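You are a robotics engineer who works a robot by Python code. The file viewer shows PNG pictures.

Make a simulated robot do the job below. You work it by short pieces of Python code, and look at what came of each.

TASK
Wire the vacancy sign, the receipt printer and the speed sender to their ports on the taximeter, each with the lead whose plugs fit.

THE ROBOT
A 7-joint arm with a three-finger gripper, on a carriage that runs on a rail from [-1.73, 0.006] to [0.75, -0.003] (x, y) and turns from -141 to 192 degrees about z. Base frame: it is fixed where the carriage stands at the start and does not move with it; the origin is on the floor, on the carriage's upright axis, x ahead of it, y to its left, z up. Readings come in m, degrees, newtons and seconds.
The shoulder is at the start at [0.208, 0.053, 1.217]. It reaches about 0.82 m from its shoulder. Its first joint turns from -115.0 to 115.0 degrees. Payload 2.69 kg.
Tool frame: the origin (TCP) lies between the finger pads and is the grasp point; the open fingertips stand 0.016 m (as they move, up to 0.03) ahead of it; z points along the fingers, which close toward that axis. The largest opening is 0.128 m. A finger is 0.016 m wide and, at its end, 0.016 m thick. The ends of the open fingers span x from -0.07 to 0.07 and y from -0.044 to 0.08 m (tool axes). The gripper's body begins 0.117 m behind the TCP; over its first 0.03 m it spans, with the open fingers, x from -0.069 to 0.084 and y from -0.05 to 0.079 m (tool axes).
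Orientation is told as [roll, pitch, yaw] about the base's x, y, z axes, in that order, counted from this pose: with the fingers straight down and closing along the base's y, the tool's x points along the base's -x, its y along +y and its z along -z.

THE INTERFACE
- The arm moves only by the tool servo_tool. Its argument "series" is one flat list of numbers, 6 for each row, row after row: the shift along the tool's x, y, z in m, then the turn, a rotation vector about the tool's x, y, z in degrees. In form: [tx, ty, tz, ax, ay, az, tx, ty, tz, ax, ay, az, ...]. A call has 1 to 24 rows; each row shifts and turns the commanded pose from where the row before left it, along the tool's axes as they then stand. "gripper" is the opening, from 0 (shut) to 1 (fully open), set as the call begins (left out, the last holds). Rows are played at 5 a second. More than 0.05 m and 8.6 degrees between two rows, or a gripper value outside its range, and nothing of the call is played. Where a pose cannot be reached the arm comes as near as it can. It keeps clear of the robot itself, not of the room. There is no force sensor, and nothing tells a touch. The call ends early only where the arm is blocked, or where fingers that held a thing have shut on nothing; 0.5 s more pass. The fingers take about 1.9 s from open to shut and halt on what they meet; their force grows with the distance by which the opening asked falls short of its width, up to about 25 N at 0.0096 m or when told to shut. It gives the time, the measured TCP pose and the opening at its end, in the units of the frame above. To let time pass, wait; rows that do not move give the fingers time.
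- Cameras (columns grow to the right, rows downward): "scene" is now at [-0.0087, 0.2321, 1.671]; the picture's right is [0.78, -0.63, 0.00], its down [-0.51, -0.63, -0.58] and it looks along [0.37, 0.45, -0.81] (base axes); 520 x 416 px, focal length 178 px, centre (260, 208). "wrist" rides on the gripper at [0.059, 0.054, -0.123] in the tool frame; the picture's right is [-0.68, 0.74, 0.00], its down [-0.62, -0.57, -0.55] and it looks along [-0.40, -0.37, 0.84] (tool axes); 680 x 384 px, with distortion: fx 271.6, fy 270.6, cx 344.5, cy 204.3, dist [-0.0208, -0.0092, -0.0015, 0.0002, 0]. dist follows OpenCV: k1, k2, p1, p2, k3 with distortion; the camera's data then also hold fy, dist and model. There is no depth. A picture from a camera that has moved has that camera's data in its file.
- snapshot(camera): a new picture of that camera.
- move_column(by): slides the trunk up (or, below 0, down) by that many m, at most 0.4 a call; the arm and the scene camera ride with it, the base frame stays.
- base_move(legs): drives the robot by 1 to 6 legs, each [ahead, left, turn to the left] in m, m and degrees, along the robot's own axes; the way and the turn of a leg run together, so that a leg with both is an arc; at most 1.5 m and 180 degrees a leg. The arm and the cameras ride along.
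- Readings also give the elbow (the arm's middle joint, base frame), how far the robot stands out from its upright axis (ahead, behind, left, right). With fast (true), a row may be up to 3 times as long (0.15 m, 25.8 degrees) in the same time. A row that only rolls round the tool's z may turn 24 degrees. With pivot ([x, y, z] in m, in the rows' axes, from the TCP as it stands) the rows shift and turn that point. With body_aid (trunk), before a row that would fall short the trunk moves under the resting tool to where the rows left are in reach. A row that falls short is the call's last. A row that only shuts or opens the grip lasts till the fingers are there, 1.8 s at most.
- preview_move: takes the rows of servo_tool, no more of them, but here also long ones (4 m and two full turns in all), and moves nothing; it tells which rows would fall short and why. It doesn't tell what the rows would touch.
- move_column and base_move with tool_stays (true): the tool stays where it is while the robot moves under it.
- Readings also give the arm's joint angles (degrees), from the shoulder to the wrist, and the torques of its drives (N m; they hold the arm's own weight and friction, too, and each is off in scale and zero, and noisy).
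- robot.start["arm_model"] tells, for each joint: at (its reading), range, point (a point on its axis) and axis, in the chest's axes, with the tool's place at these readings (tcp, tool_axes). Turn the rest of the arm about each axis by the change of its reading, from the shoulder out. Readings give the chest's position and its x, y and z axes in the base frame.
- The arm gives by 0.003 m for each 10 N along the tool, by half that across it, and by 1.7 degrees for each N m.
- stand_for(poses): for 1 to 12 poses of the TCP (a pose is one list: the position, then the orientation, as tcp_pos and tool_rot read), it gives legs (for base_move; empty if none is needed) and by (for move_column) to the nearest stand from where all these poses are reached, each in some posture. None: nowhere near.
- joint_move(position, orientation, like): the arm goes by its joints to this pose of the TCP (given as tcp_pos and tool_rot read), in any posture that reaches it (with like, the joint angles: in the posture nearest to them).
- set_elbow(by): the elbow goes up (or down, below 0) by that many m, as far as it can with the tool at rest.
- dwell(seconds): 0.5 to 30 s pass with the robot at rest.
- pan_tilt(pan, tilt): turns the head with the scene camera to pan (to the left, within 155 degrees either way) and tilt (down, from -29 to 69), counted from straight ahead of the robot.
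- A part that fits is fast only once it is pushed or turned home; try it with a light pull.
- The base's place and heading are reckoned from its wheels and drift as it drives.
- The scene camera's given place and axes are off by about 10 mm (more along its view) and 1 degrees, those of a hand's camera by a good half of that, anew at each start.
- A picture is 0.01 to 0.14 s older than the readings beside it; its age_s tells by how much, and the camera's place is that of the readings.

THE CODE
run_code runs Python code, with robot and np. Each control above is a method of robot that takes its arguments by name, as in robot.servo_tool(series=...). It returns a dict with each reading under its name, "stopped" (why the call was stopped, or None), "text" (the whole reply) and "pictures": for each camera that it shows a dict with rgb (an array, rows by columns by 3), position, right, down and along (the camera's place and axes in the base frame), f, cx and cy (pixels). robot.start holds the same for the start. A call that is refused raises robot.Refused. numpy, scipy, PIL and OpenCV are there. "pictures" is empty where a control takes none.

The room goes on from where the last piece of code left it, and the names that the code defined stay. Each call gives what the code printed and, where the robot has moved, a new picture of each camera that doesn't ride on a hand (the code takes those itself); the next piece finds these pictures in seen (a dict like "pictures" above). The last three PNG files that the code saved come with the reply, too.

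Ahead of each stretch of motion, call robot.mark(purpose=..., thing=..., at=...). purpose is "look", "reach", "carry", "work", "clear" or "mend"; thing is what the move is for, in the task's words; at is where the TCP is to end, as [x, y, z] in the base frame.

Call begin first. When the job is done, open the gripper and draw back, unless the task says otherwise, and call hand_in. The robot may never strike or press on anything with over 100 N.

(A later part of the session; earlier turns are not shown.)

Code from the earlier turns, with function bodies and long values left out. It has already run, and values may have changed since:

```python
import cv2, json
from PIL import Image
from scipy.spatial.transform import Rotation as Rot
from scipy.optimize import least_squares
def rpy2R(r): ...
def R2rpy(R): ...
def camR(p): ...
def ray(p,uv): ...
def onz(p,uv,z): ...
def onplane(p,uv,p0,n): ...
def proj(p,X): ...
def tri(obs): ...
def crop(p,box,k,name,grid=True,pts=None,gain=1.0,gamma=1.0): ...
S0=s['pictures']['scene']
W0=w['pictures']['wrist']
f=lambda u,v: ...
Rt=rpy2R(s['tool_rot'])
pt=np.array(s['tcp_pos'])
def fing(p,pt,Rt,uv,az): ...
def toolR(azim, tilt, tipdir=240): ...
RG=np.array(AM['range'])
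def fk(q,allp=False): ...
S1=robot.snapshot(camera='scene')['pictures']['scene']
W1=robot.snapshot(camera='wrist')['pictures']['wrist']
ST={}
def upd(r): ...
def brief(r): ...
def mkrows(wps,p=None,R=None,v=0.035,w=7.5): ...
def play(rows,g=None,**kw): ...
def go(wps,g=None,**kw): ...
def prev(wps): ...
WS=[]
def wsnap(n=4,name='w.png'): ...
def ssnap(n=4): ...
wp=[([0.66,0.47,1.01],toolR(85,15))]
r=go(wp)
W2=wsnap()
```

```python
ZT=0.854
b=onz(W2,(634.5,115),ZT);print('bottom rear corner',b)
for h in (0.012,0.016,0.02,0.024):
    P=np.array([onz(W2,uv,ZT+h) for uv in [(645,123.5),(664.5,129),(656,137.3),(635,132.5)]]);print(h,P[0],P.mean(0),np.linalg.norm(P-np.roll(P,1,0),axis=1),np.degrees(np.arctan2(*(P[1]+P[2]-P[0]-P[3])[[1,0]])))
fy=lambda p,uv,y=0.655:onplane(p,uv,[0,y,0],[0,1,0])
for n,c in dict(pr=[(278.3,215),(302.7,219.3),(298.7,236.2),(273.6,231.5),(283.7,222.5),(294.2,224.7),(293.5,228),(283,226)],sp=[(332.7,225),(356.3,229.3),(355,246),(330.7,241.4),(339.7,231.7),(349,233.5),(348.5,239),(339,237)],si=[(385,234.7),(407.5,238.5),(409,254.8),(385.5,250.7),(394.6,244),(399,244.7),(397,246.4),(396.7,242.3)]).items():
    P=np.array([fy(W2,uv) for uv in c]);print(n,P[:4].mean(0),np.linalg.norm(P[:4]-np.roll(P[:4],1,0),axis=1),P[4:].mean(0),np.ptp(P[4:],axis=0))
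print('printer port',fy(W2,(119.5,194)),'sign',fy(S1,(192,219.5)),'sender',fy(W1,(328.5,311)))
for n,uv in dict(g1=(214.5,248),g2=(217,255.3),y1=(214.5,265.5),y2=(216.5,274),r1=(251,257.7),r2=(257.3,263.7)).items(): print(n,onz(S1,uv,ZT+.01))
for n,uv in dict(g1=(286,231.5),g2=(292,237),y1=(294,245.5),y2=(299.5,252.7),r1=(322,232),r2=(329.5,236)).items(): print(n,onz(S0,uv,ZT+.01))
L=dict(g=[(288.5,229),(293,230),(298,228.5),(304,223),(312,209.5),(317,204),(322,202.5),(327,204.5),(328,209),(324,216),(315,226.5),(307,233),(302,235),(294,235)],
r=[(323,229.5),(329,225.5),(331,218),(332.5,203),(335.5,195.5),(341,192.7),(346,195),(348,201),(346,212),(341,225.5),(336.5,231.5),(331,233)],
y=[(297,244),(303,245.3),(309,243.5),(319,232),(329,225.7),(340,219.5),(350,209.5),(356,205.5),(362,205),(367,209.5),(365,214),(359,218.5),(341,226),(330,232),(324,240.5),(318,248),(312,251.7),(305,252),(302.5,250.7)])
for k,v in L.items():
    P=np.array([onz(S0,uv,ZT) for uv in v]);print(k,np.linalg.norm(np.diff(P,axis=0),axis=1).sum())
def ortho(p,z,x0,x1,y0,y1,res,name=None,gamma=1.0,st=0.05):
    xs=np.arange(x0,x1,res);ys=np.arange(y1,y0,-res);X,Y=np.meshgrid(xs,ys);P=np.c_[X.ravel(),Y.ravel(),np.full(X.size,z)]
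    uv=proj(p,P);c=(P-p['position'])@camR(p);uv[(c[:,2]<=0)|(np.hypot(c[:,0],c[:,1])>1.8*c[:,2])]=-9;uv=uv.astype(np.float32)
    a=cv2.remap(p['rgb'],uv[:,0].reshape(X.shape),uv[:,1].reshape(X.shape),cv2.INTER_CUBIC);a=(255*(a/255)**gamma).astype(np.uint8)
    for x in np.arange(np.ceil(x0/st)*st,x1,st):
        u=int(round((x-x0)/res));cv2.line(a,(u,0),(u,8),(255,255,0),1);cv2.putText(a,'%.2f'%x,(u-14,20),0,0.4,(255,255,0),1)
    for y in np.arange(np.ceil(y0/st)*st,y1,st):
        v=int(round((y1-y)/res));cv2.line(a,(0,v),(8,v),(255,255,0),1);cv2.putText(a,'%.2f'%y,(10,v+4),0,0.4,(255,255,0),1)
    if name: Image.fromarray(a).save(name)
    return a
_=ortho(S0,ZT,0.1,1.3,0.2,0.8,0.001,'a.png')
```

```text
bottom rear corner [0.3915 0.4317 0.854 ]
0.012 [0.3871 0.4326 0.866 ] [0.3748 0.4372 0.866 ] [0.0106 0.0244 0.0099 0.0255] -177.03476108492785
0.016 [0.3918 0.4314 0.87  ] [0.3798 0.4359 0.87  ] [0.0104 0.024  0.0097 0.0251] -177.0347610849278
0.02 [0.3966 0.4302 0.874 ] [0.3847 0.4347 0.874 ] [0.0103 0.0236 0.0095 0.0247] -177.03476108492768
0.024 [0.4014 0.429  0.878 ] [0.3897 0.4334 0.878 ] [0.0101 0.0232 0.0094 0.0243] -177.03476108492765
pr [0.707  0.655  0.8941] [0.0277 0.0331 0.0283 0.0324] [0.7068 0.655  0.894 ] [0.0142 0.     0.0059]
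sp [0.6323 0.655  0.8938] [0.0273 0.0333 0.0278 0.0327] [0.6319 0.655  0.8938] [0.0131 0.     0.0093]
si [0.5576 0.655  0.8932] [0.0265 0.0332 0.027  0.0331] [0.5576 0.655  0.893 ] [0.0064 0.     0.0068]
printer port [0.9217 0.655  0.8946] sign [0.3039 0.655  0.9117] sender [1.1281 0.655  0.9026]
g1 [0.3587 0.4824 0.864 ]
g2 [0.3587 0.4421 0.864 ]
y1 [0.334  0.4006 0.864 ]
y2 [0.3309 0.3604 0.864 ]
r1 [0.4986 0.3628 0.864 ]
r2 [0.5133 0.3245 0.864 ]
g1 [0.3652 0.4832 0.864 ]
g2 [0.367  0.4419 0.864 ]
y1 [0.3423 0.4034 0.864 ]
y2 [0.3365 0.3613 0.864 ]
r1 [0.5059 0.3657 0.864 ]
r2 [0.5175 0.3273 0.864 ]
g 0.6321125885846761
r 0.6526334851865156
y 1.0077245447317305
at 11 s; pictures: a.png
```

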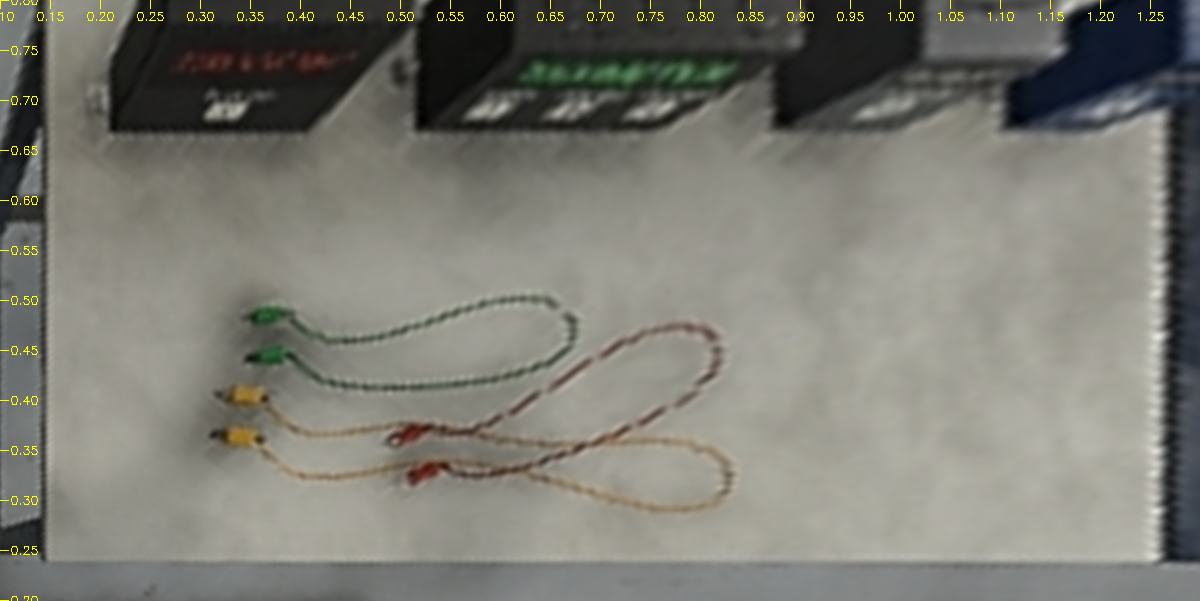

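```python
def G(az,th=63): return toolR(az,th,90)
def chest(r=None):
    r=r or ST['r'];return np.array(r['chest position']),np.array(r['chest axes']).T
def ik(p,R,q0,cp,cR,q1=None,reg=1e-5):
    pc=cR.T@(np.array(p)-cp);Rc=cR.T@R;q0=np.clip(np.array(q0,float),RG[:,0]+.1,RG[:,1]-.1)
    def f(q):
        a,b=fk(q);e=np.r_[a-pc,0.3*Rot.from_matrix(b@Rc.T).as_rotvec(),reg*(q-q0)]
        return e if q1 is None else np.r_[e,1e-3*(q[0]-q1)]
    o=least_squares(f,q0,bounds=(RG[:,0],RG[:,1]),max_nfev=60);return o.x,np.linalg.norm(o.fun[:6])
cp,cR=chest()
print(R2rpy(G(180)),R2rpy(G(90)),G(90))
T=dict(g1=([0.40,0.48,0.88],G(182)),y2=([0.37,0.36,0.88],G(180)),r2=([0.55,0.34,0.88],G(205)),sign=([0.304,0.615,0.93],G(90)),tS=([0.558,0.58,0.91],G(90)),tP=([0.707,0.58,0.91],G(90)),pr=([0.92,0.615,0.91],G(90)))
for q1 in (-70,-30,30,70):
  for sg in (1,-1):
    print('q1',q1,sg)
    for k,(p,R) in T.items():
        best=min([ik(p,R,[q1,-q1,50,100,a,sg*70,b],cp,cR,q1) for a,b in ((-90,-90),(90,90),(90,-90),(-90,90))],key=lambda t:t[1])
        print('  ',k,best[0].round(0),round(best[1],4))
```

```text
[63.  0. 90.] [63.  0. -0.] [[-1.     0.     0.   ]
 [ 0.     0.454  0.891]
 [ 0.     0.891 -0.454]]
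q1 -70 1
   g1 [ -70.   80.   86.   79.   28.   85. -101.] 0.0
   y2 [ -70.   89.   82.  113.   42.   63. -122.] 0.0
   r2 [ -70.   98.   92.   58.  -21.  112. -118.] 0.0
   sign [-70.  14.  72. 123.  59. -90. 126.] 0.0
   tS [ -70.   80.   79.  131.  118.  109. -140.] 0.0
   tP [ -70.  105.   76.  108.  104.   77. -115.] 0.0
   pr [-63. 109. 105.  16.  58.  67. -40.] 0.004
q1 -70 -1
   g1 [ -70.   80.   86.   79. -103.  -85.  128.] 0.0
   y2 [ -70.   89.   82.  113. -104.  -63.   92.] 0.0
   r2 [ -70.   98.   92.   58. -129. -112.  135.] 0.0
   sign [-70.  14.  72. 123.  59. -90. 126.] 0.0
   tS [ -70.   80.   79.  131.    8. -109.  110.] 0.0
   tP [-70. 105.  76. 108. -32. -77. 108.] 0.0
   pr [-63. 109. 105.  16.  58.  67. -40.] 0.004
q1 -30 1
   g1 [ -30.   29.   82.  105.   52.   71. -117.] 0.0
   y2 [ -30.   35.   89.  131.   73.   63. -153.] 0.0
   r2 [ -30.   54.   83.   97.   -0.   75. -111.] 0.0
   sign [ -30.  -48.   72.  115. -148.   79. -106.] 0.0
   tS [ -30.   14.   90.  144.  107.  158. -163.] 0.0
   tP [ -30.   62.   80.  131.  103.  101. -145.] 0.0
   pr [-30.  77.  82.  78.  83.  67. -86.] 0.0
q1 -30 -1
   g1 [-30.  29.  82. 105. -89. -71. 102.] 0.0
   y2 [-30.  35.  89. 131. -73. -63.  61.] 0.0
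   r2 [ -30.   54.   83.   97. -138.  -75.  111.] 0.0
   sign [-30. -48.  72. 115.  77. -79. 119.] 0.0
   tS [ -30.   14.   90.  144.   64. -158.  154.] 0.0
   tP [ -30.   62.   80.  131.  -15. -101.   97.] 0.0
   pr [-30.  77.  82.  78. -60. -67. 131.] 0.0
q1 30 1
   g1 [  30.  -58.   83.   94.   74.   74. -107.] 0.0
   y2 [  30.  -71.   84.  122.   94.   88. -141.] 0.0
   r2 [  30.  -35.   82.  103.   33.   70. -114.] 0.0
   sign [  30. -112.   84.   64. -115.   61. -143.] 0.0
   tS [  30.  -89.   78.  127.   64. -100.  136.] 0.0
   tP [  30.  -47.   82.  135.  133.  125. -136.] 0.0
   pr [  30.   -4.   76.  107.  113.   77. -115.] 0.0
q1 30 -1
   g1 [ 30. -58.  83.  94. -65. -74. 114.] 0.0
   y2 [ 30. -71.  84. 122. -34. -88.  91.] 0.0
   r2 [  30.  -35.   82.  103. -109.  -70.  104.] 0.0
   sign [  30. -112.   84.   64.   98.  -61.   70.] 0.0
   tS [  30.  -89.   78.  127.   64. -100.  136.] 0.0
   tP [  30.  -47.   82.  135.   40. -125.  131.] 0.0
   pr [ 30.  -4.  76. 107. -24. -77. 109.] 0.0
q1 70 1
   g1 [  70. -101.   94.   52.   60.   74.  -73.] 0.0
   y2 [  70. -111.   83.   97.   89.   74. -110.] 0.0
   r2 [ 70. -84.  87.  75.  27.  87. -99.] 0.0
   sign [  56. -134.  103.   16.  117.  -57.   31.] 0.009
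   tS [  70. -123.   77.  102.   53.  -73.  110.] 0.0
   tP [  70.  -96.   76.  115.  159.   88. -115.] 0.0
   pr [  70.  -59.   79.   91.  128.   64. -101.] 0.0
q1 70 -1
   g1 [  70. -101.   94.   52.  -78.  -74.  149.] 0.0
   y2 [  70. -111.   83.   97.  -49.  -74.  111.] 0.0
   r2 [  70.  -84.   87.   75. -102.  -87.  131.] 0.0
   sign [  56. -134.  103.   16.  117.  -57.   31.] 0.0089
   tS [  70. -123.   77.  102.   53.  -73.  110.] 0.0
   tP [ 70. -95.  76. 115.  30. -88. 117.] 0.0
   pr [ 70. -59.  79.  91. -17. -64. 114.] 0.0
at 11 s; pictures: none, as the robot has not moved
```

```python
def jac(q):
    p,R=fk(q);J=np.zeros((6,7))
    for i in range(7):
        d=np.array(q,float);d[i]+=0.01;a,b=fk(d);J[:,i]=np.r_[a-p,0.3*Rot.from_matrix(b@R.T).as_rotvec()]/0.01
    return p,R,J
def simpath(q,wps,cp,cR,n=20,show=True):
    q=np.array(q,float);mid=RG.mean(1);hw=(RG[:,1]-RG[:,0])/2
    for wp in wps:
        p1=cR.T@(np.array(wp[0])-cp);R1=cR.T@wp[1];p0,Ra=fk(q);rv=Rot.from_matrix(Ra.T@R1).as_rotvec();mm=1e9
        for t in np.linspace(0,1,n+1)[1:]:
            pt_=p0+(p1-p0)*t;Rt_=Ra@Rot.from_rotvec(rv*t).as_matrix()
            for it in range(2):
                p,R,J=jac(q);e=np.r_[pt_-p,0.3*Rot.from_matrix(Rt_@R.T).as_rotvec()]
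                Wt=np.diag(np.clip(1-((q-mid)/hw)**4,0.02,1))
                q=q+Wt@J.T@np.linalg.solve(J@Wt@J.T+1e-10*np.eye(6),e)
            mm=min(mm,(hw-abs(q-mid)).min())
        if show: print(np.round(wp[0],3),q.round(0),'margin',round(mm))
    return q
V=([0.56,0.41,0.97],G(180))
for dz in (0,0.1):
  for q1 in (-40,50):
    c2=cp+[0,0,dz];q,e=ik(*V,[q1,-q1,70,100,-100,-80,110],c2,cR,q1);print('dz',dz,q.round(0),e)
    simpath(q,[T['g1'],T['sign'],T['g1'],T['tS'],T['r2'],T['tP'],T['r2'],T['pr'],T['y2'],([0.632,0.58,0.91],G(90))],c2,cR,n=10)
```

```text
dz 0 [ -40.   74.   67.  103. -122.  -85.  121.] 9.139668221121486e-07
[0.4  0.48 0.88] [ -55.   63.   83.   92. -101.  -77.  117.] margin 44
[0.304 0.615 0.93 ] [-106.   64.   73.  108.   42.  -75.  111.] margin 6
[0.4  0.48 0.88] [ -58.   66.   84.   89. -101.  -79.  119.] margin 7
[0.558 0.58  0.91 ] [-88.  99.  77. 121.   0. -93. 109.] margin 24
[0.55 0.34 0.88] [ -45.   71.   84.   86. -138.  -86.  118.] margin 25
[0.707 0.58  0.91 ] [-65. 100.  76. 111. -31. -80. 106.] margin 31
[0.55 0.34 0.88] [ -44.   70.   84.   87. -139.  -85.  118.] margin 25
[0.92  0.615 0.91 ] [-30.  77.  82.  78. -60. -67. 131.] margin 31
[0.37 0.36 0.88] [ -71.   89.   82.  112. -104.  -64.   93.] margin 35
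[0.632 0.58  0.91 ] [-75. 100.  76. 119. -15. -88. 105.] margin 26
dz 0 [ 50. -54.  65. 114. -86. -75. 112.] 9.8578777462392e-07
[0.4  0.48 0.88] [ 30. -58.  83.  94. -65. -74. 114.] margin 34
[0.304 0.615 0.93 ] [  1. -85.  75.  94.  88. -69.  97.] margin 33
[0.4  0.48 0.88] [ 30. -58.  83.  94. -65. -74. 114.] margin 35
[0.558 0.58  0.91 ] [  42. -100.   77.  120.   61.  -91.  127.] margin 24
[0.55 0.34 0.88] [  41.  -50.   83.   98. -106.  -74.  110.] margin 19
[0.707 0.58  0.91 ] [  36.  -57.   81.  133.   40. -119.  130.] margin 14
[0.55 0.34 0.88] [  39.  -47.   82.   99. -106.  -73.  109.] margin 13
[0.92  0.615 0.91 ] [ 45. -26.  77. 105. -18. -75. 110.] margin 42
[0.37 0.36 0.88] [ 21. -58.  86. 126. -35. -90.  85.] margin 19
[0.632 0.58  0.91 ] [  -6.   -6.   90.  144.   59. -157.  150.] margin 0
dz 0.1 [ -40.   74.   86.   87. -123.  -82.  118.] 1.5360158262231845e-06
[0.4  0.48 0.88] [ -50.   57.  104.   69. -100.  -79.  119.] margin 43
[0.304 0.615 0.93 ] [-105.   64.   92.   88.   42.  -75.  111.] margin 7
[0.4  0.48 0.88] [ -54.   61.  105.   66. -101.  -80.  122.] margin 7
[0.558 0.58  0.91 ] [-87.  98.  97. 100.  -0. -93. 109.] margin 25
[0.55 0.34 0.88] [ -40.   66.  106.   62. -137.  -89.  120.] margin 27
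[0.707 0.58  0.91 ] [-65. 101.  96.  90. -32. -78. 107.] margin 32
[0.55 0.34 0.88] [ -40.   66.  106.   62. -137.  -89.  120.] margin 27
[0.92  0.615 0.91 ] [-27.  73. 103.  54. -62. -66. 133.] margin 33
[0.37 0.36 0.88] [ -71.   90.  102.   88. -106.  -66.   98.] margin 40
[0.632 0.58  0.91 ] [-76. 100.  96.  97. -16. -86. 105.] margin 29
dz 0.1 [ 50. -54.  84.  98. -84. -73. 108.] 6.669846609035356e-07
[0.4  0.48 0.88] [ 26. -53. 104.  71. -67. -74. 117.] margin 51
[0.304 0.615 0.93 ] [ -2. -82.  95.  75.  87. -69.  99.] margin 42
[0.4  0.48 0.88] [ 26. -53. 104.  71. -67. -74. 117.] margin 39
[0.558 0.58  0.91 ] [ 37. -96.  97. 101.  62. -93. 129.] margin 39
[0.55 0.34 0.88] [  40.  -49.  103.   73. -106.  -77.  114.] margin 39
[0.707 0.58  0.91 ] [  36.  -56.  100.  111.   37. -115.  128.] margin 36
[0.55 0.34 0.88] [  39.  -47.  103.   74. -107.  -76.  114.] margin 36
[0.92  0.615 0.91 ] [ 47. -29.  97.  82. -19. -73. 111.] margin 52
[0.37 0.36 0.88] [ 22. -61. 104. 101. -37. -87.  90.] margin 43
[0.632 0.58  0.91 ] [   5.  -29.  105.  119.   54. -135.  143.] margin 24
at 11 s; pictures: none, as the robot has not moved
```

```python
c2=cp+[0,0,0.1]
V=([0.53,0.41,0.96],G(180))
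qV,e=ik(*V,[-40,74,86,87,-123,-82,118],c2,cR,-45);print(qV,e)
for t in np.linspace(0,1,11):
    p,R,pts=fk(ST['q']+(qV-ST['q'])*t,True);print((c2+cR@p).round(3),(cR@R[:,2]).round(2),(c2+cR@pts[5]).round(3))
CAMp=W2['tR'].T@(W2['position']-W2['tp']);CAMR=W2['tR'].T@camR(W2)
def vcam(p,R):
    c={k:W2[k] for k in ('f','fy','cx','cy','dist')};M=R@CAMR;c.update(position=np.array(p)+R@CAMp,right=M[:,0],down=M[:,1],along=M[:,2]);return c
PL=dict(g1=[0.37,0.478,0.864],g2=[0.372,0.437,0.864],y1=[0.345,0.397,0.864],y2=[0.34,0.356,0.864],r1=[0.505,0.36,0.864],r2=[0.518,0.322,0.864])
for V_ in ([0.53,0.41,0.96],[0.50,0.42,0.97],[0.5,0.38,0.97]):
    print(V_,{k:proj(vcam(V_,G(180)),v).round() for k,v in PL.items()})
```

```text
[ -44.9996   76.4157   87.3574   87.6969 -120.8766  -79.0828  115.7422] 2.3898875527020534e-07
[0.662 0.47  1.11 ] [ 0.02  0.26 -0.97] [0.657 0.398 1.381]
[0.717 0.472 1.091] [ 0.15  0.21 -0.97] [0.675 0.413 1.361]
[0.766 0.495 1.077] [ 0.26  0.25 -0.93] [0.694 0.425 1.339]
[0.798 0.532 1.066] [ 0.31  0.35 -0.88] [0.711 0.434 1.314]
[0.805 0.576 1.053] [ 0.28  0.49 -0.83] [0.728 0.44  1.286]
[0.785 0.614 1.038] [ 0.15  0.61 -0.78] [0.743 0.443 1.256]
[0.739 0.633 1.02 ] [-0.06  0.68 -0.73] [0.756 0.442 1.224]
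[0.679 0.624 1.   ] [-0.31  0.66 -0.68] [0.766 0.438 1.191]
[0.614 0.582 0.982] [-0.57  0.54 -0.62] [0.774 0.432 1.157]
[0.561 0.508 0.968] [-0.78  0.31 -0.55] [0.778 0.422 1.122]
[0.53 0.41 0.96] [-0.89 -0.   -0.45] [0.78  0.41  1.087]
[0.53, 0.41, 0.96] {'g1': array([374., 162.]), 'g2': array([351., 140.]), 'y1': array([336., 102.]), 'y2': array([312.,  71.]), 'r1': array([230., 173.]), 'r2': array([173., 150.])}
[0.5, 0.42, 0.97] {'g1': array([355., 176.]), 'g2': array([331., 154.]), 'y1': array([314., 114.]), 'y2': array([289.,  82.]), 'r1': array([190., 197.]), 'r2': array([125., 175.])}
[0.5, 0.38, 0.97] {'g1': array([377., 198.]), 'g2': array([354., 177.]), 'y1': array([339., 139.]), 'y2': array([315., 110.]), 'r1': array([236., 229.]), 'r2': array([180., 212.])}
at 11 s; pictures: none, as the robot has not moved
```

```python
for th in (0,10,20):
    V1=([0.64,0.43,1.07],G(165,th))
    qV,e=ik(*V1,[-40,60,30,130,-110,-30,60],c2,cR,-42);print(th,qV.round(),e)
    for t in np.linspace(0,1,6):
        p,R,pts=fk(ST['q']+(qV-ST['q'])*t,True);print((c2+cR@p).round(3),(cR@R[:,2]).round(2),(c2+cR@pts[5]).round(3))
    simpath(qV,[V],c2,cR)
```

```text
0 [ -38.   47.   30.  141. -164.  -11.  155.] 0.01239754436369778
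[0.662 0.47  1.11 ] [ 0.02  0.26 -0.97] [0.657 0.398 1.381]
[0.678 0.45  1.099] [ 0.08  0.17 -0.98] [0.655 0.403 1.374]
[0.689 0.459 1.095] [ 0.13  0.18 -0.97] [0.653 0.407 1.368]
[0.675 0.472 1.089] [ 0.08  0.22 -0.97] [0.651 0.412 1.361]
[0.648 0.463 1.078] [-0.01  0.17 -0.99] [0.649 0.416 1.354]
[0.639 0.428 1.067] [-0.03  0.03 -1.  ] [0.647 0.42  1.347]
[0.53 0.41 0.96] [ -47.   78.   88.   86. -121.  -80.  117.] margin 3
10 [ -42.   60.   32.  133. -147.  -24.  137.] 9.124075308378599e-06
[0.662 0.47  1.11 ] [ 0.02  0.26 -0.97] [0.657 0.398 1.381]
[0.698 0.46  1.103] [ 0.13  0.2  -0.97] [0.663 0.402 1.374]
[0.717 0.484 1.103] [ 0.17  0.27 -0.95] [0.669 0.407 1.368]
[0.696 0.507 1.099] [ 0.08  0.35 -0.94] [0.675 0.411 1.361]
[0.655 0.492 1.086] [-0.09  0.28 -0.96] [0.681 0.414 1.353]
[0.64 0.43 1.07] [-0.17  0.04 -0.98] [0.687 0.417 1.346]
[0.53 0.41 0.96] [ -32.   61.   86.   97. -119.  -71.  107.] margin 15
20 [ -42.   68.   37.  128. -137.  -36.  126.] 5.67216877486972e-06
[0.662 0.47  1.11 ] [ 0.02  0.26 -0.97] [0.657 0.398 1.381]
[0.718 0.465 1.104] [ 0.17  0.22 -0.96] [0.671 0.402 1.373]
[0.747 0.499 1.107] [ 0.22  0.34 -0.92] [0.686 0.405 1.364]
[0.725 0.532 1.105] [ 0.08  0.45 -0.89] [0.702 0.407 1.354]
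[0.671 0.515 1.09 ] [-0.16  0.39 -0.91] [0.717 0.407 1.344]
[0.64 0.43 1.07] [-0.33  0.09 -0.94] [0.733 0.405 1.333]
[0.53 0.41 0.96] [ -32.   61.   86.   97. -119.  -71.  107.] margin 20
at 11 s; pictures: none, as the robot has not moved
```

```python
V1=([0.63,0.43,1.08],G(160,15))
qV,e=ik(*V1,[-40,60,30,130,-130,-30,120],c2,cR,-42);print(qV.round(),e)
robot.mark(purpose='reach',thing='leads on the table',at=[0.5,0.38,0.97])
r=robot.move_column(by=0.1);upd(r);brief(r)
r=robot.joint_move(position=V1[0],orientation=[float(x) for x in R2rpy(V1[1])],like=[float(x) for x in qV]);upd(r);brief(r)
for V_,th in (([0.5,0.38,0.97],45),([0.47,0.39,0.97],45),([0.47,0.39,0.98],50),([0.48,0.38,0.99],55)):
    print(V_,{k:proj(vcam(V_,G(180,th)),v).round() for k,v in PL.items()})
```

```text
[ -42.   63.   31.  134. -138.  -29.  133.] 1.350084943092774e-06
t 12.5 p [0.6607, 0.4696, 1.1086] rot [-12.9, -7.5, 145.7] gap 0.1283 q [-39.1, 52.9, 21.0, 142.6, 62.8, 9.3, -155.5] tq [-0.11, -0.62, -10.23, -1.48, 0.0, 0.0, 0.05] chest [0.5526, -0.001, 1.3378] STOP None
t 18.3 p [0.6305, 0.4297, 1.0806] rot [15.1, -0.1, 70.0] gap 0.1283 q [-36.8, 56.7, 29.8, 136.8, -134.8, -27.0, 129.7] tq [-0.37, -0.23, -10.45, -1.28, 0.06, -0.35, 0.08] chest [0.5524, -0.0013, 1.3379] STOP None
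[0.5, 0.38, 0.97] {'g1': array([411., 171.]), 'g2': array([389., 148.]), 'y1': array([378., 104.]), 'y2': array([356.,  71.]), 'r1': array([259., 197.]), 'r2': array([209., 179.])}
[0.47, 0.39, 0.97] {'g1': array([394., 185.]), 'g2': array([370., 161.]), 'y1': array([358., 116.]), 'y2': array([333.,  82.]), 'r1': array([226., 219.]), 'r2': array([170., 202.])}
[0.47, 0.39, 0.98] {'g1': array([380., 193.]), 'g2': array([356., 171.]), 'y1': array([343., 128.]), 'y2': array([318.,  96.]), 'r1': array([216., 228.]), 'r2': array([160., 213.])}
[0.48, 0.38, 0.99] {'g1': array([374., 200.]), 'g2': array([351., 180.]), 'y1': array([338., 141.]), 'y2': array([314., 112.]), 'r1': array([224., 236.]), 'r2': array([172., 222.])}
at 18 s; pictures: scene
```

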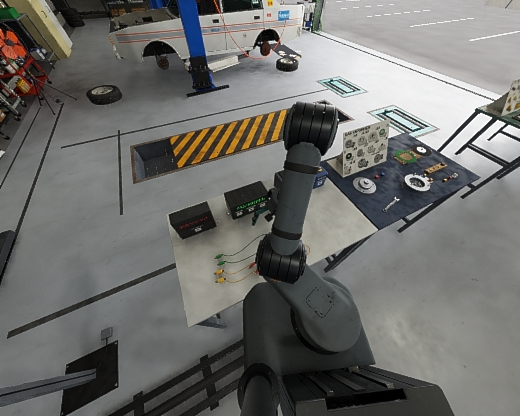

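```python
W3=wsnap(name='a.png')
wp=[([0.485,0.365,0.945],G(180,42))]
print({k:proj(vcam(*wp[0]),v).round() for k,v in PL.items()})
prev(wp)
robot.mark(purpose='reach',thing='leads on the table',at=wp[0][0])
r=go(wp)
W4=wsnap()
```

```text
WS index 1
{'g1': array([435., 184.]), 'g2': array([413., 160.]), 'y1': array([403., 112.]), 'y2': array([379.,  76.]), 'r1': array([274., 219.]), 'r2': array([221., 202.])}
6 every row is in reach
t 20.0 p [0.4849, 0.3662, 0.9457] rot [42.0, 0.3, 90.1] gap 0.1283 q [-55.0, 80.1, 72.3, 121.6, -112.0, -38.4, 82.5] tq [-1.17, 0.49, -12.64, 2.64, -0.14, -0.96, -0.02] chest [0.5519, -0.0011, 1.3359] STOP None
WS index 2
at 20 s; pictures: scene, a.png, w.png
```

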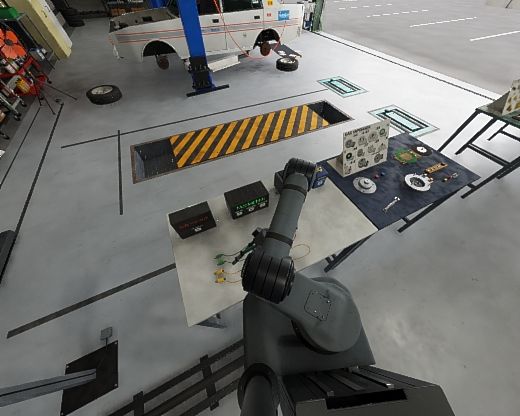

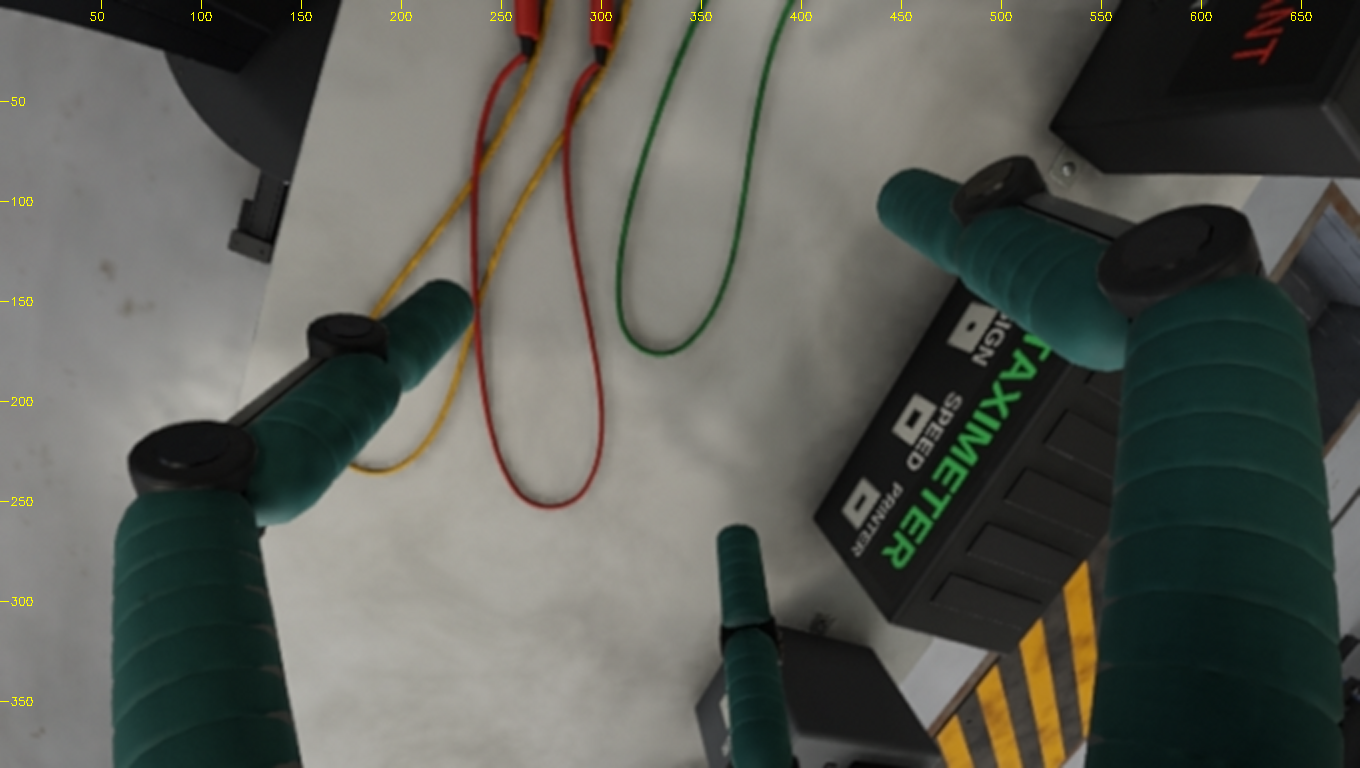

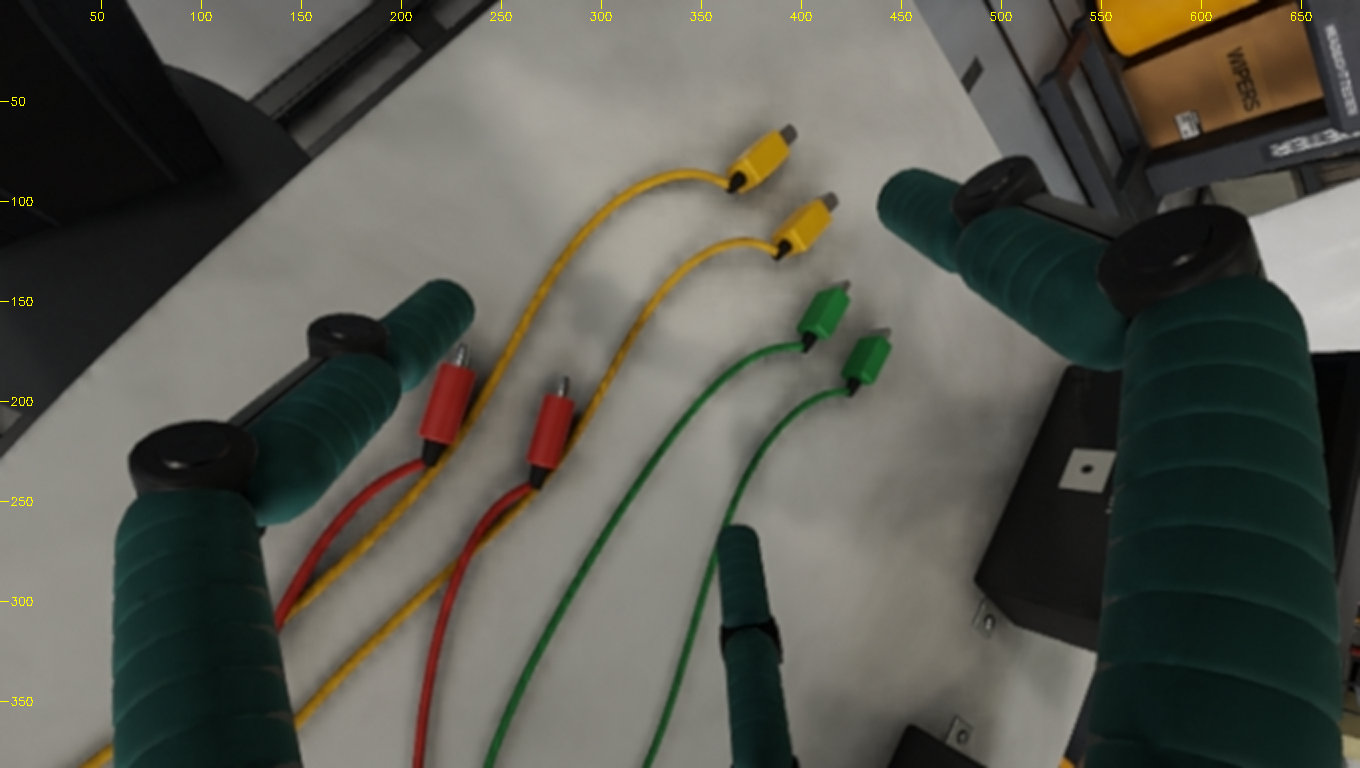

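```python
crop(W4,(195,160,305,255),10,'a.png')
crop(W4,(350,52,430,137),12,'b.png')
crop(W4,(385,132,460,205),13,'c.png')
```

```text
at 20 s; pictures: a.png, b.png, c.png
```

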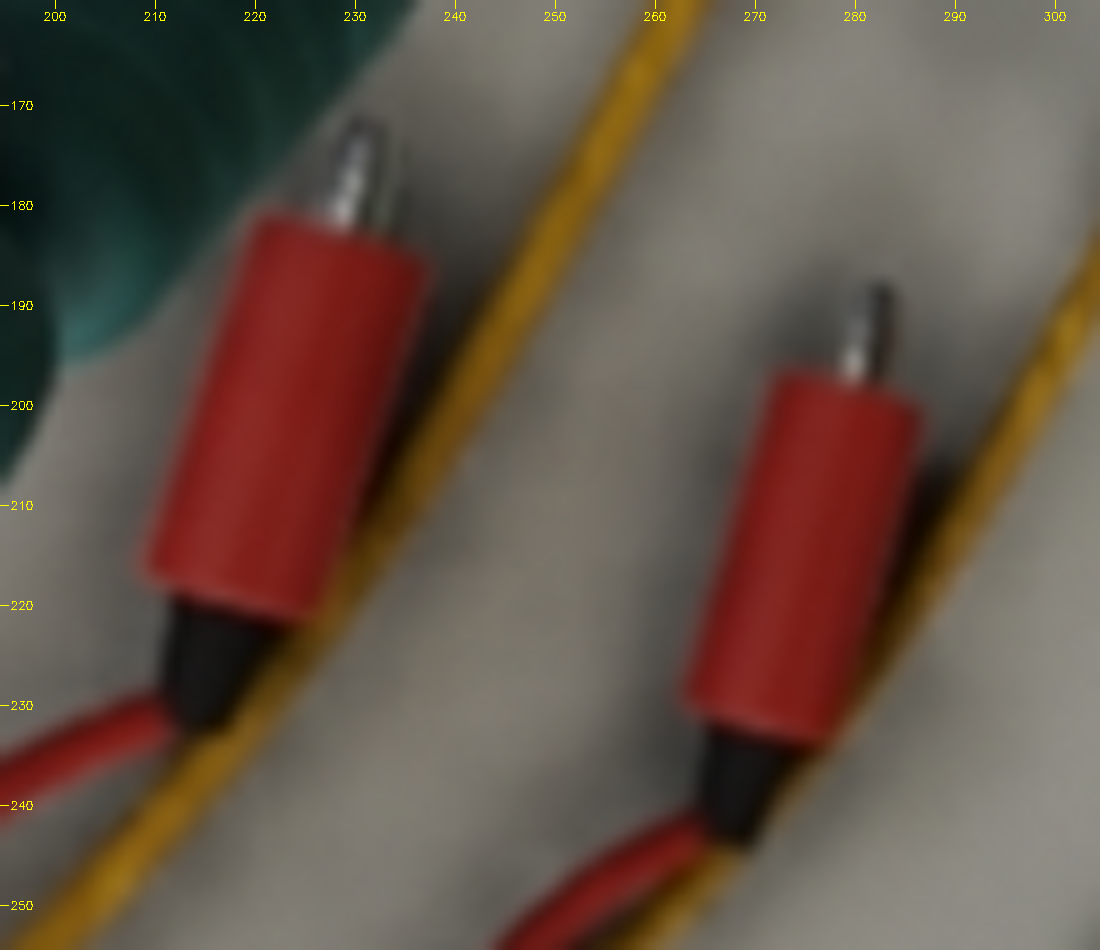

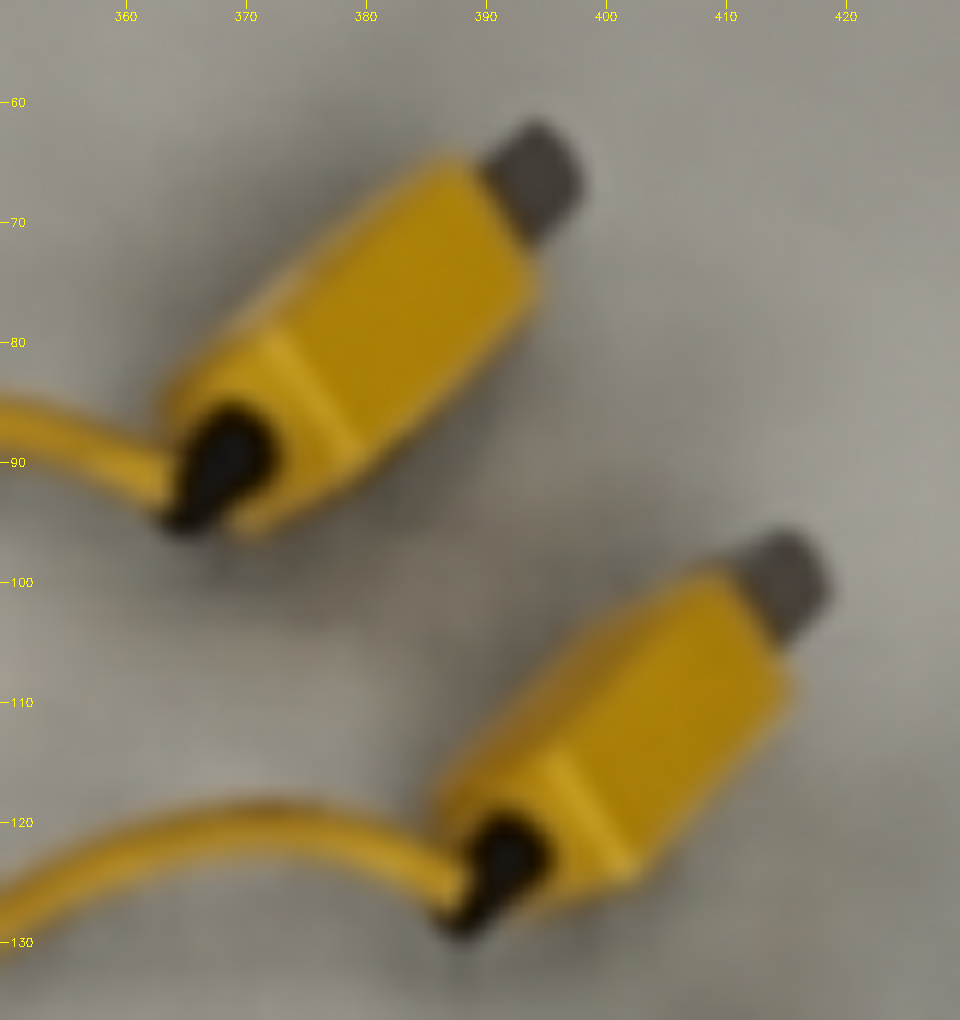

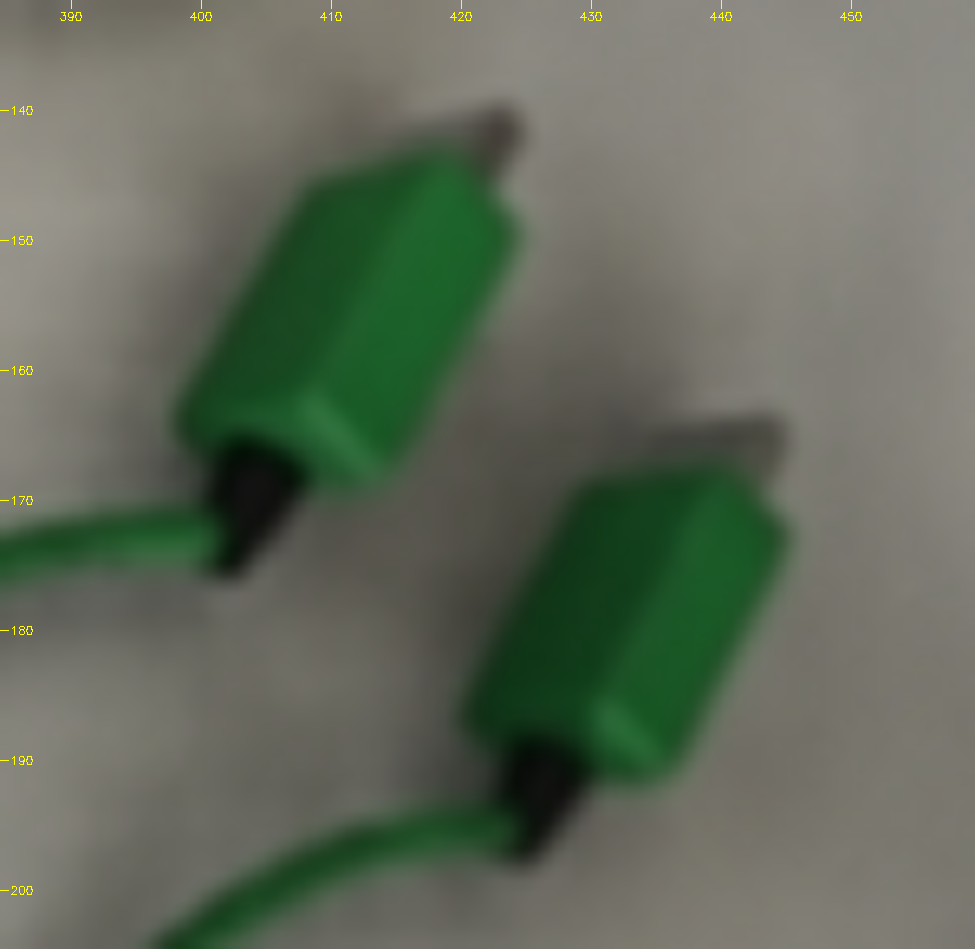

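```python
W1['tp']=np.array([0.6849,0.4739,1.1713]);W1['tR']=rpy2R([-0.1,0.1,69.5]);W0['tp']=pt;W0['tR']=Rt
for W in (W0,W1,W2,W3,W4):
    print(W['tR'].T@(W['position']-W['tp']),np.degrees(Rot.from_matrix(W['tR'].T@camR(W)@CAMR.T).as_rotvec()))
x=robot.snapshot(camera='wrist');print(x['text'],x.keys(),x['pictures']['wrist']['position'],W4['position'],np.abs(x['pictures']['wrist']['rgb'].astype(int)-W4['rgb']).mean())
def face(p,x0,x1,z0,z1,res,y=0.655):
    xs=np.arange(x0,x1,res);zs=np.arange(z1,z0,-res);X,Z=np.meshgrid(xs,zs);P=np.c_[X.ravel(),np.full(X.size,y),Z.ravel()]
    uv=proj(p,P).astype(np.float32)
    return cv2.remap(p['rgb'],uv[:,0].reshape(X.shape),uv[:,1].reshape(X.shape),cv2.INTER_CUBIC)
Image.fromarray(np.vstack([face(W,0.49,0.78,0.84,0.99,0.0004) for W in (W1,W2,W3)])).save('a.png')
a=np.hstack([crop(W3,(160,125,250,215),6,None,gamma=0.6),crop(W3,(425,70,515,160),6,None,gamma=0.6),crop(W3,(345,245,405,335),6,None,gamma=0.6)]);Image.fromarray(a).save('b.png')
a=np.hstack([crop(W2,(445,220,505,280),7,None,gamma=0.7),crop(W3,(505,45,565,105),7,None,gamma=0.7),crop(W4,(470,270,530,330),7,None,gamma=0.7)])
b=np.hstack([crop(W2,(175,190,235,250),7,None,gamma=0.7),crop(W3,(380,280,440,340),7,None,gamma=0.7),crop(W1,(380,200,440,260),7,None,gamma=0.7)]);Image.fromarray(np.vstack([a,b])).save('c.png')
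```

```text
[ 0.0585  0.0556 -0.1228] [-0.212   0.0539 -0.0374]
[ 0.0592  0.0521 -0.1229] [-0.0932 -0.084  -0.0087]
[ 0.0596  0.0555 -0.1225] [-0.  0. -0.]
[ 0.0592  0.055  -0.1226] [-0.1397 -0.0692 -0.0188]
[ 0.059   0.0529 -0.1245] [-0.016  -0.0474 -0.0788]
taken dict_keys(['stopped', 'text', 'taken', 'pictures']) [0.529  0.3079 1.0739] [0.529  0.3079 1.0739] 2.786813214869281
at 20 s; pictures: a.png, b.png, c.png
```

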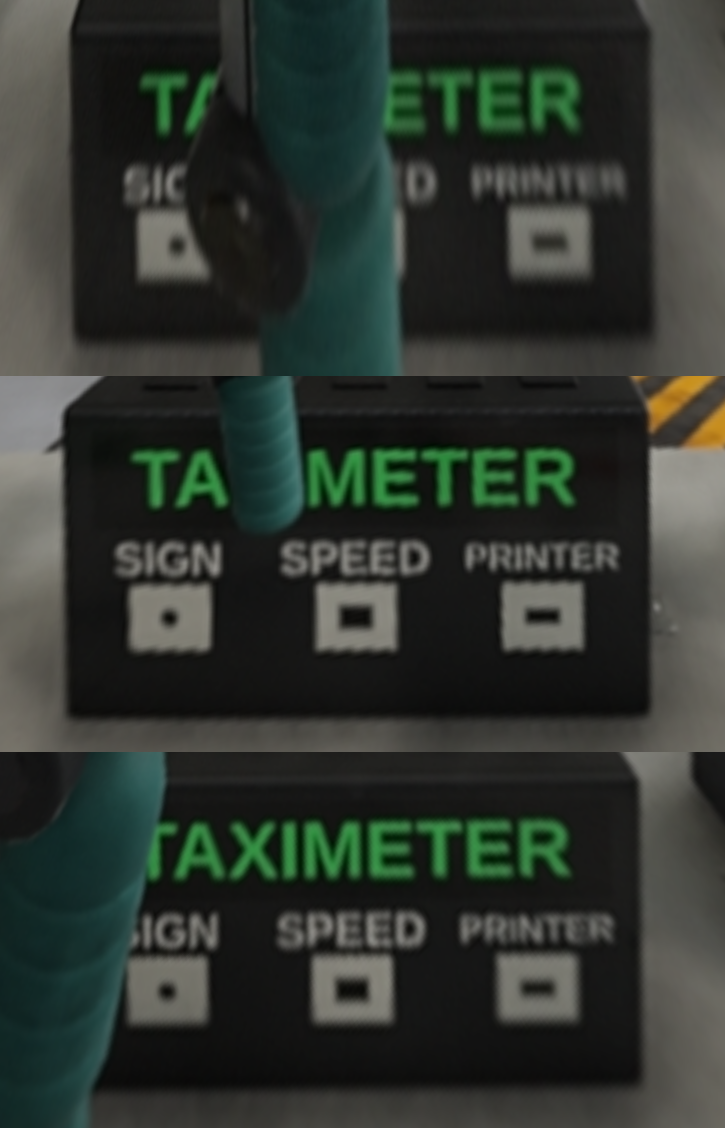

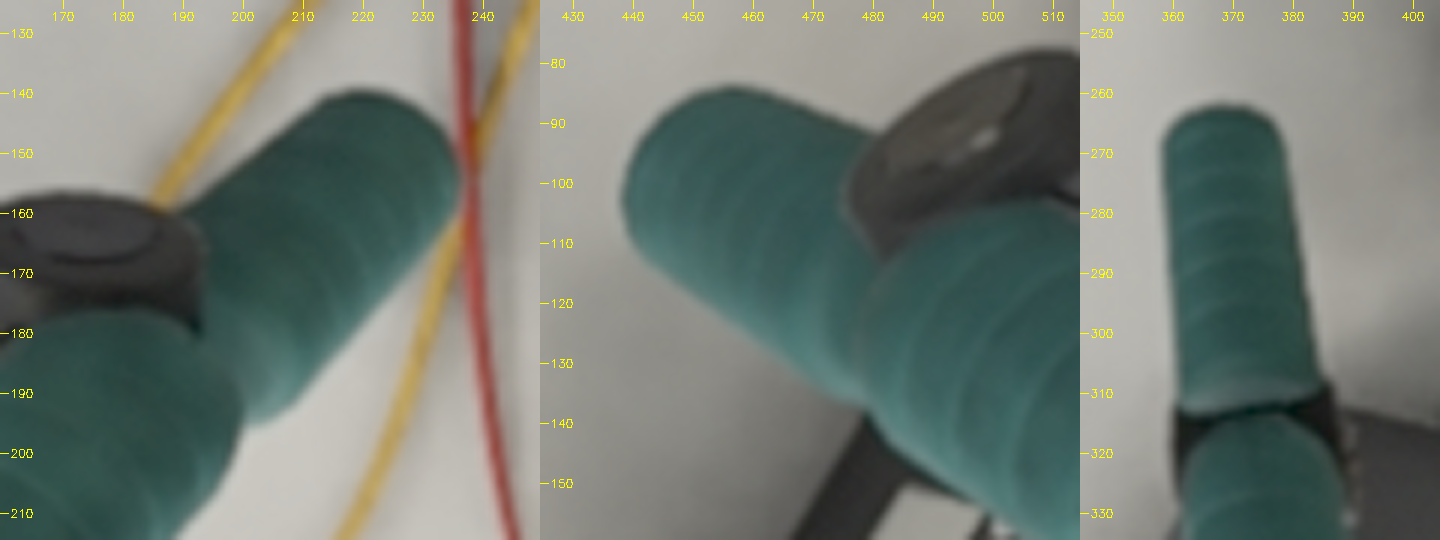

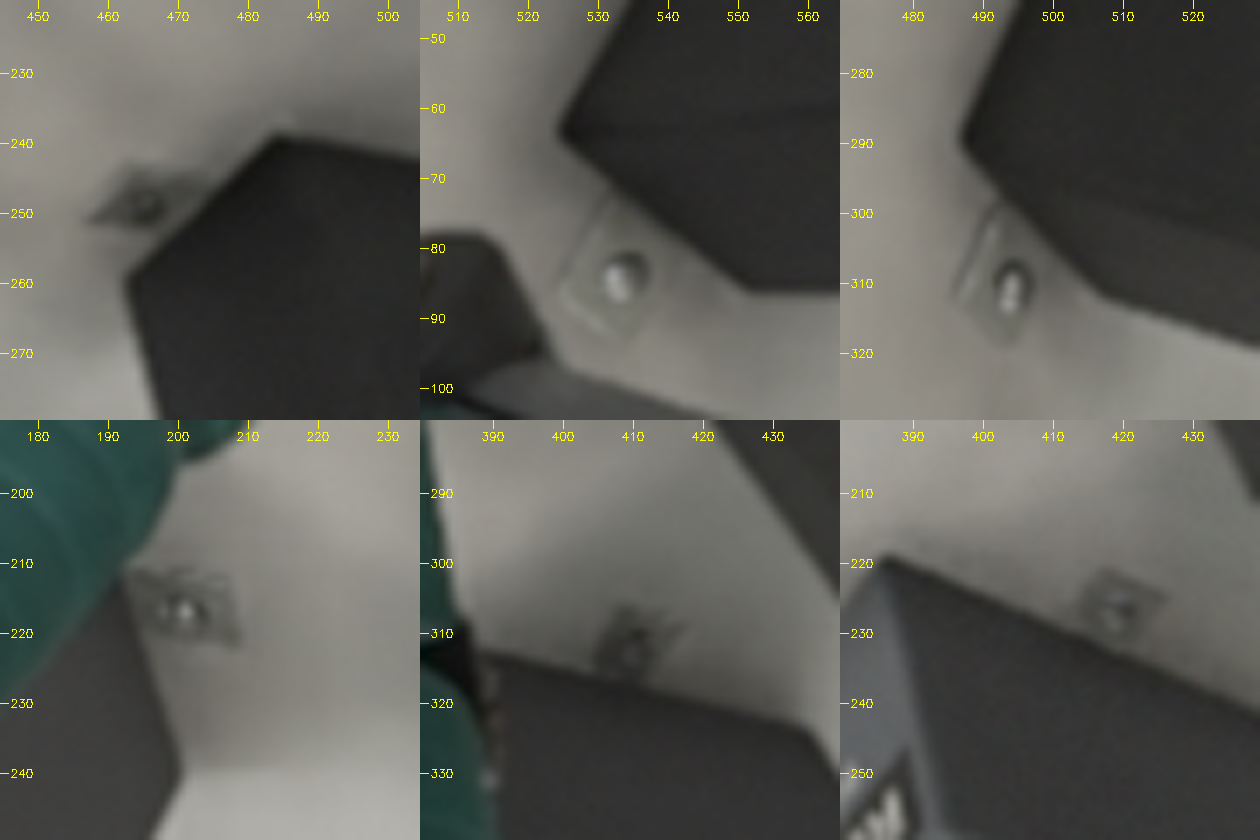

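```python
from scipy import ndimage as ndi
from scipy.spatial import ConvexHull
CAMp=np.array([0.059,0.054,-0.123])
CAMR=Rot.from_matrix([W['tR'].T@camR(W) for W in (W0,W1,W2,W3,W4)]).mean().as_matrix();print(CAMR)
for W,q,dz in ((W1,[-19.7,21.9,4.7,111.0,-21.3,75.8,-23.5],0),(W2,[-39.1,53.0,20.8,142.7,62.4,9.4,-155.3],0),(W3,[-36.8,56.7,29.8,136.8,-134.8,-27.0,129.7],.1),(W4,[-55.0,80.1,72.3,121.6,-112.0,-38.4,82.5],.1)):
    p,R=fk(q);p=cp+[0,0,dz]+cR@p;R=cR@R;Rc=camR(W)@CAMR.T
    print('tcp-fk',W['tp']-p,'camtcp-fk',W['position']-Rc@CAMp-p,np.degrees(Rot.from_matrix(W['tR']@R.T).as_rotvec()).round(2),np.degrees(Rot.from_matrix(Rc@R.T).as_rotvec()).round(2))
def samp(im,uv): return np.stack([ndi.map_coordinates(im[...,c].astype(float),[uv[...,1],uv[...,0]],order=1,mode='nearest') for c in range(3)],-1)
def snapedge(W,poly,step=2.0,half=3.5,minc=15):
    poly=np.array(poly,float);out=[]
    for a,b in zip(poly[:-1],poly[1:]):
        L=np.linalg.norm(b-a);t=(b-a)/L;n=np.array([-t[1],t[0]]);k=max(1,int(L/step))
        for u in (np.arange(k)+.5)/k:
            c=a+(b-a)*u;ss=np.arange(-half,half+.01,0.1);v=samp(W['rgb'],c+ss[:,None]*n)
            g=np.linalg.norm(ndi.gaussian_filter1d(v,7,axis=0,order=1,mode='nearest'),axis=1);i=g.argmax()
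            if 3<i<len(ss)-4 and g[i]*30>minc: out.append(c+ss[i]*n)
    return np.array(out)
FO={330:snapedge(W3,[(194,157),(213,141.5),(219,139),(226,140),(232,145),(236,152),(236,159),(232,165),(210,189)]),
90:snapedge(W3,[(478,91),(462,85),(455,84),(447,87),(441,94),(438,102),(440,111),(445,116),(468,132)]),
210:snapedge(W3,[(360.5,308),(358,271),(359,266),(362,263),(368,261.7),(374,262.7),(377.5,266),(379,273),(384.5,306)])}
def tcam(x):
    c={k:W2[k] for k in ('f','fy','cx','cy','dist')};M=Rot.from_rotvec(np.radians(x[3:6])).as_matrix()@CAMR
    c.update(position=CAMp+np.array(x[:3])*1e-3,right=M[:,0],down=M[:,1],along=M[:,2]);return c
def rays(p,uv):
    K=np.array([[p['f'],0,p['cx']],[0,p['fy'],p['cy']],[0,0,1]])
    xy=cv2.undistortPoints(np.array(uv,float).reshape(-1,1,2),K,np.array(p['dist']))[:,0]
    d=np.c_[xy,np.ones(len(xy))]@camR(p).T;return d/np.linalg.norm(d,axis=1)[:,None]
def fingres(c,uv,az,rad,zend,e,rf=0.008):
    d=rays(c,uv);cen=np.array([rad*np.cos(np.radians(az)),rad*np.sin(np.radians(az)),zend-0.015])
    t0=d@(cen-c['position']);t=t0[:,None]+np.linspace(-.03,.03,241);P=c['position']+d[:,None]*t[...,None]
    a=np.hypot(P[...,0]-cen[0],P[...,1]-cen[1])-(rf-e);b=P[...,2]-(zend-e)
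    return (np.hypot(np.maximum(a,0),np.maximum(b,0))+np.minimum(np.maximum(a,b),0)-e).min(1)
def f(x):
    c=tcam(x);return np.r_[np.concatenate([fingres(c,uv,az,0.07215,0.016,x[6]*1e-3,x[7]*1e-3) for az,uv in FO.items()])/4e-4,x[:3]/4,x[3:6]/0.4]
o=least_squares(f,[0,0,0,0,0,0,6,8],loss='soft_l1',diff_step=None);print(o.x,np.std(o.fun[:-6])*.4)
a=np.hstack([crop(W3,(160,125,250,215),6,None,gamma=0.6,pts=FO[330]),crop(W3,(425,70,515,160),6,None,gamma=0.6,pts=FO[90]),crop(W3,(345,245,405,335),6,None,gamma=0.6,pts=FO[210])]);Image.fromarray(a).save('b.png')
print((o.fun[:-6]*.4).round(1))
```

```text
[[-0.6765 -0.616  -0.4037]
 [ 0.7364 -0.5666 -0.3696]
 [-0.0011 -0.5473  0.8369]]
tcp-fk [-0.0011 -0.0002 -0.0007] camtcp-fk [ 0.0007 -0.0009 -0.0008] [-0.14 -0.05 -0.04] [-0.09 -0.07 -0.06]
tcp-fk [-0.0007 -0.0012  0.0005] camtcp-fk [-0.0009 -0.0024 -0.0003] [ 0.04  0.05 -0.01] [ 0.1  -0.02 -0.05]
tcp-fk [-0.0004 -0.0007 -0.0005] camtcp-fk [-0.0015 -0.0005 -0.0006] [-0.05 -0.06 -0.07] [ 0.   -0.03 -0.09]
tcp-fk [-0.0006 -0.0004 -0.0034] camtcp-fk [ 0.0014 -0.0004 -0.0031] [-0.03  0.05 -0.07] [ 0.02 -0.02 -0.05]
[-0.112  -4.2038 -5.8023 -0.9982  0.1383  0.1287  3.8854  7.6772] 0.13218997869137725
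[ 0.1  0.1  0.1  0.1  0.  -0.  -0.  -0.1 -0.1 -0.1 -0.2 -0.2 -0.1 -0.2 -0.1 -0.  -0.  -0.  -0.1  0.  -0.   0.1 -0.  -0.  -0.1 -0.1 -0.1 -0.1  0.1
  0.1  0.2  0.2  0.1  0.1  0.1  0.   0.1  0.  -0.  -0.  -0.  -0.1 -0.1 -0.2 -0.2 -0.2 -0.2  0.3  0.2  0.2  0.1  0.1  0.1  0.1 -0.  -0.1 -0.1 -0.1
 -0.2 -0.1 -0.1 -0.2 -0.1 -0.1 -0.1 -0.  -0.1 -0.  -0.   0.1  0.2  0.1  0.2  0.3  0.2  0.3  0.2  0.2  0.2  0.1  0.1 -0.  -0.1 -0.  -0.2 -0.2 -0.2
 -0.3 -0.5 -0.4 -0.3  0.   0.   0.   0.   0.  -0.1 -0.1 -0.   0.1  0.1 -0.  -0.  -0.  -0.   0.   0.2  0.1 -0.   0.   0.2  0.2  0.2  0.1 -0.  -0.
 -0.1 -0.1  0.1  0.1  0.2  0.   0.1  0.  -0.   0.1  0.   0.   0.1  0.   0.   0.1 -0.  -0.1  0.1  0.  -0.   0.  -0.  -0.1]
at 20 s; pictures: b.png
```

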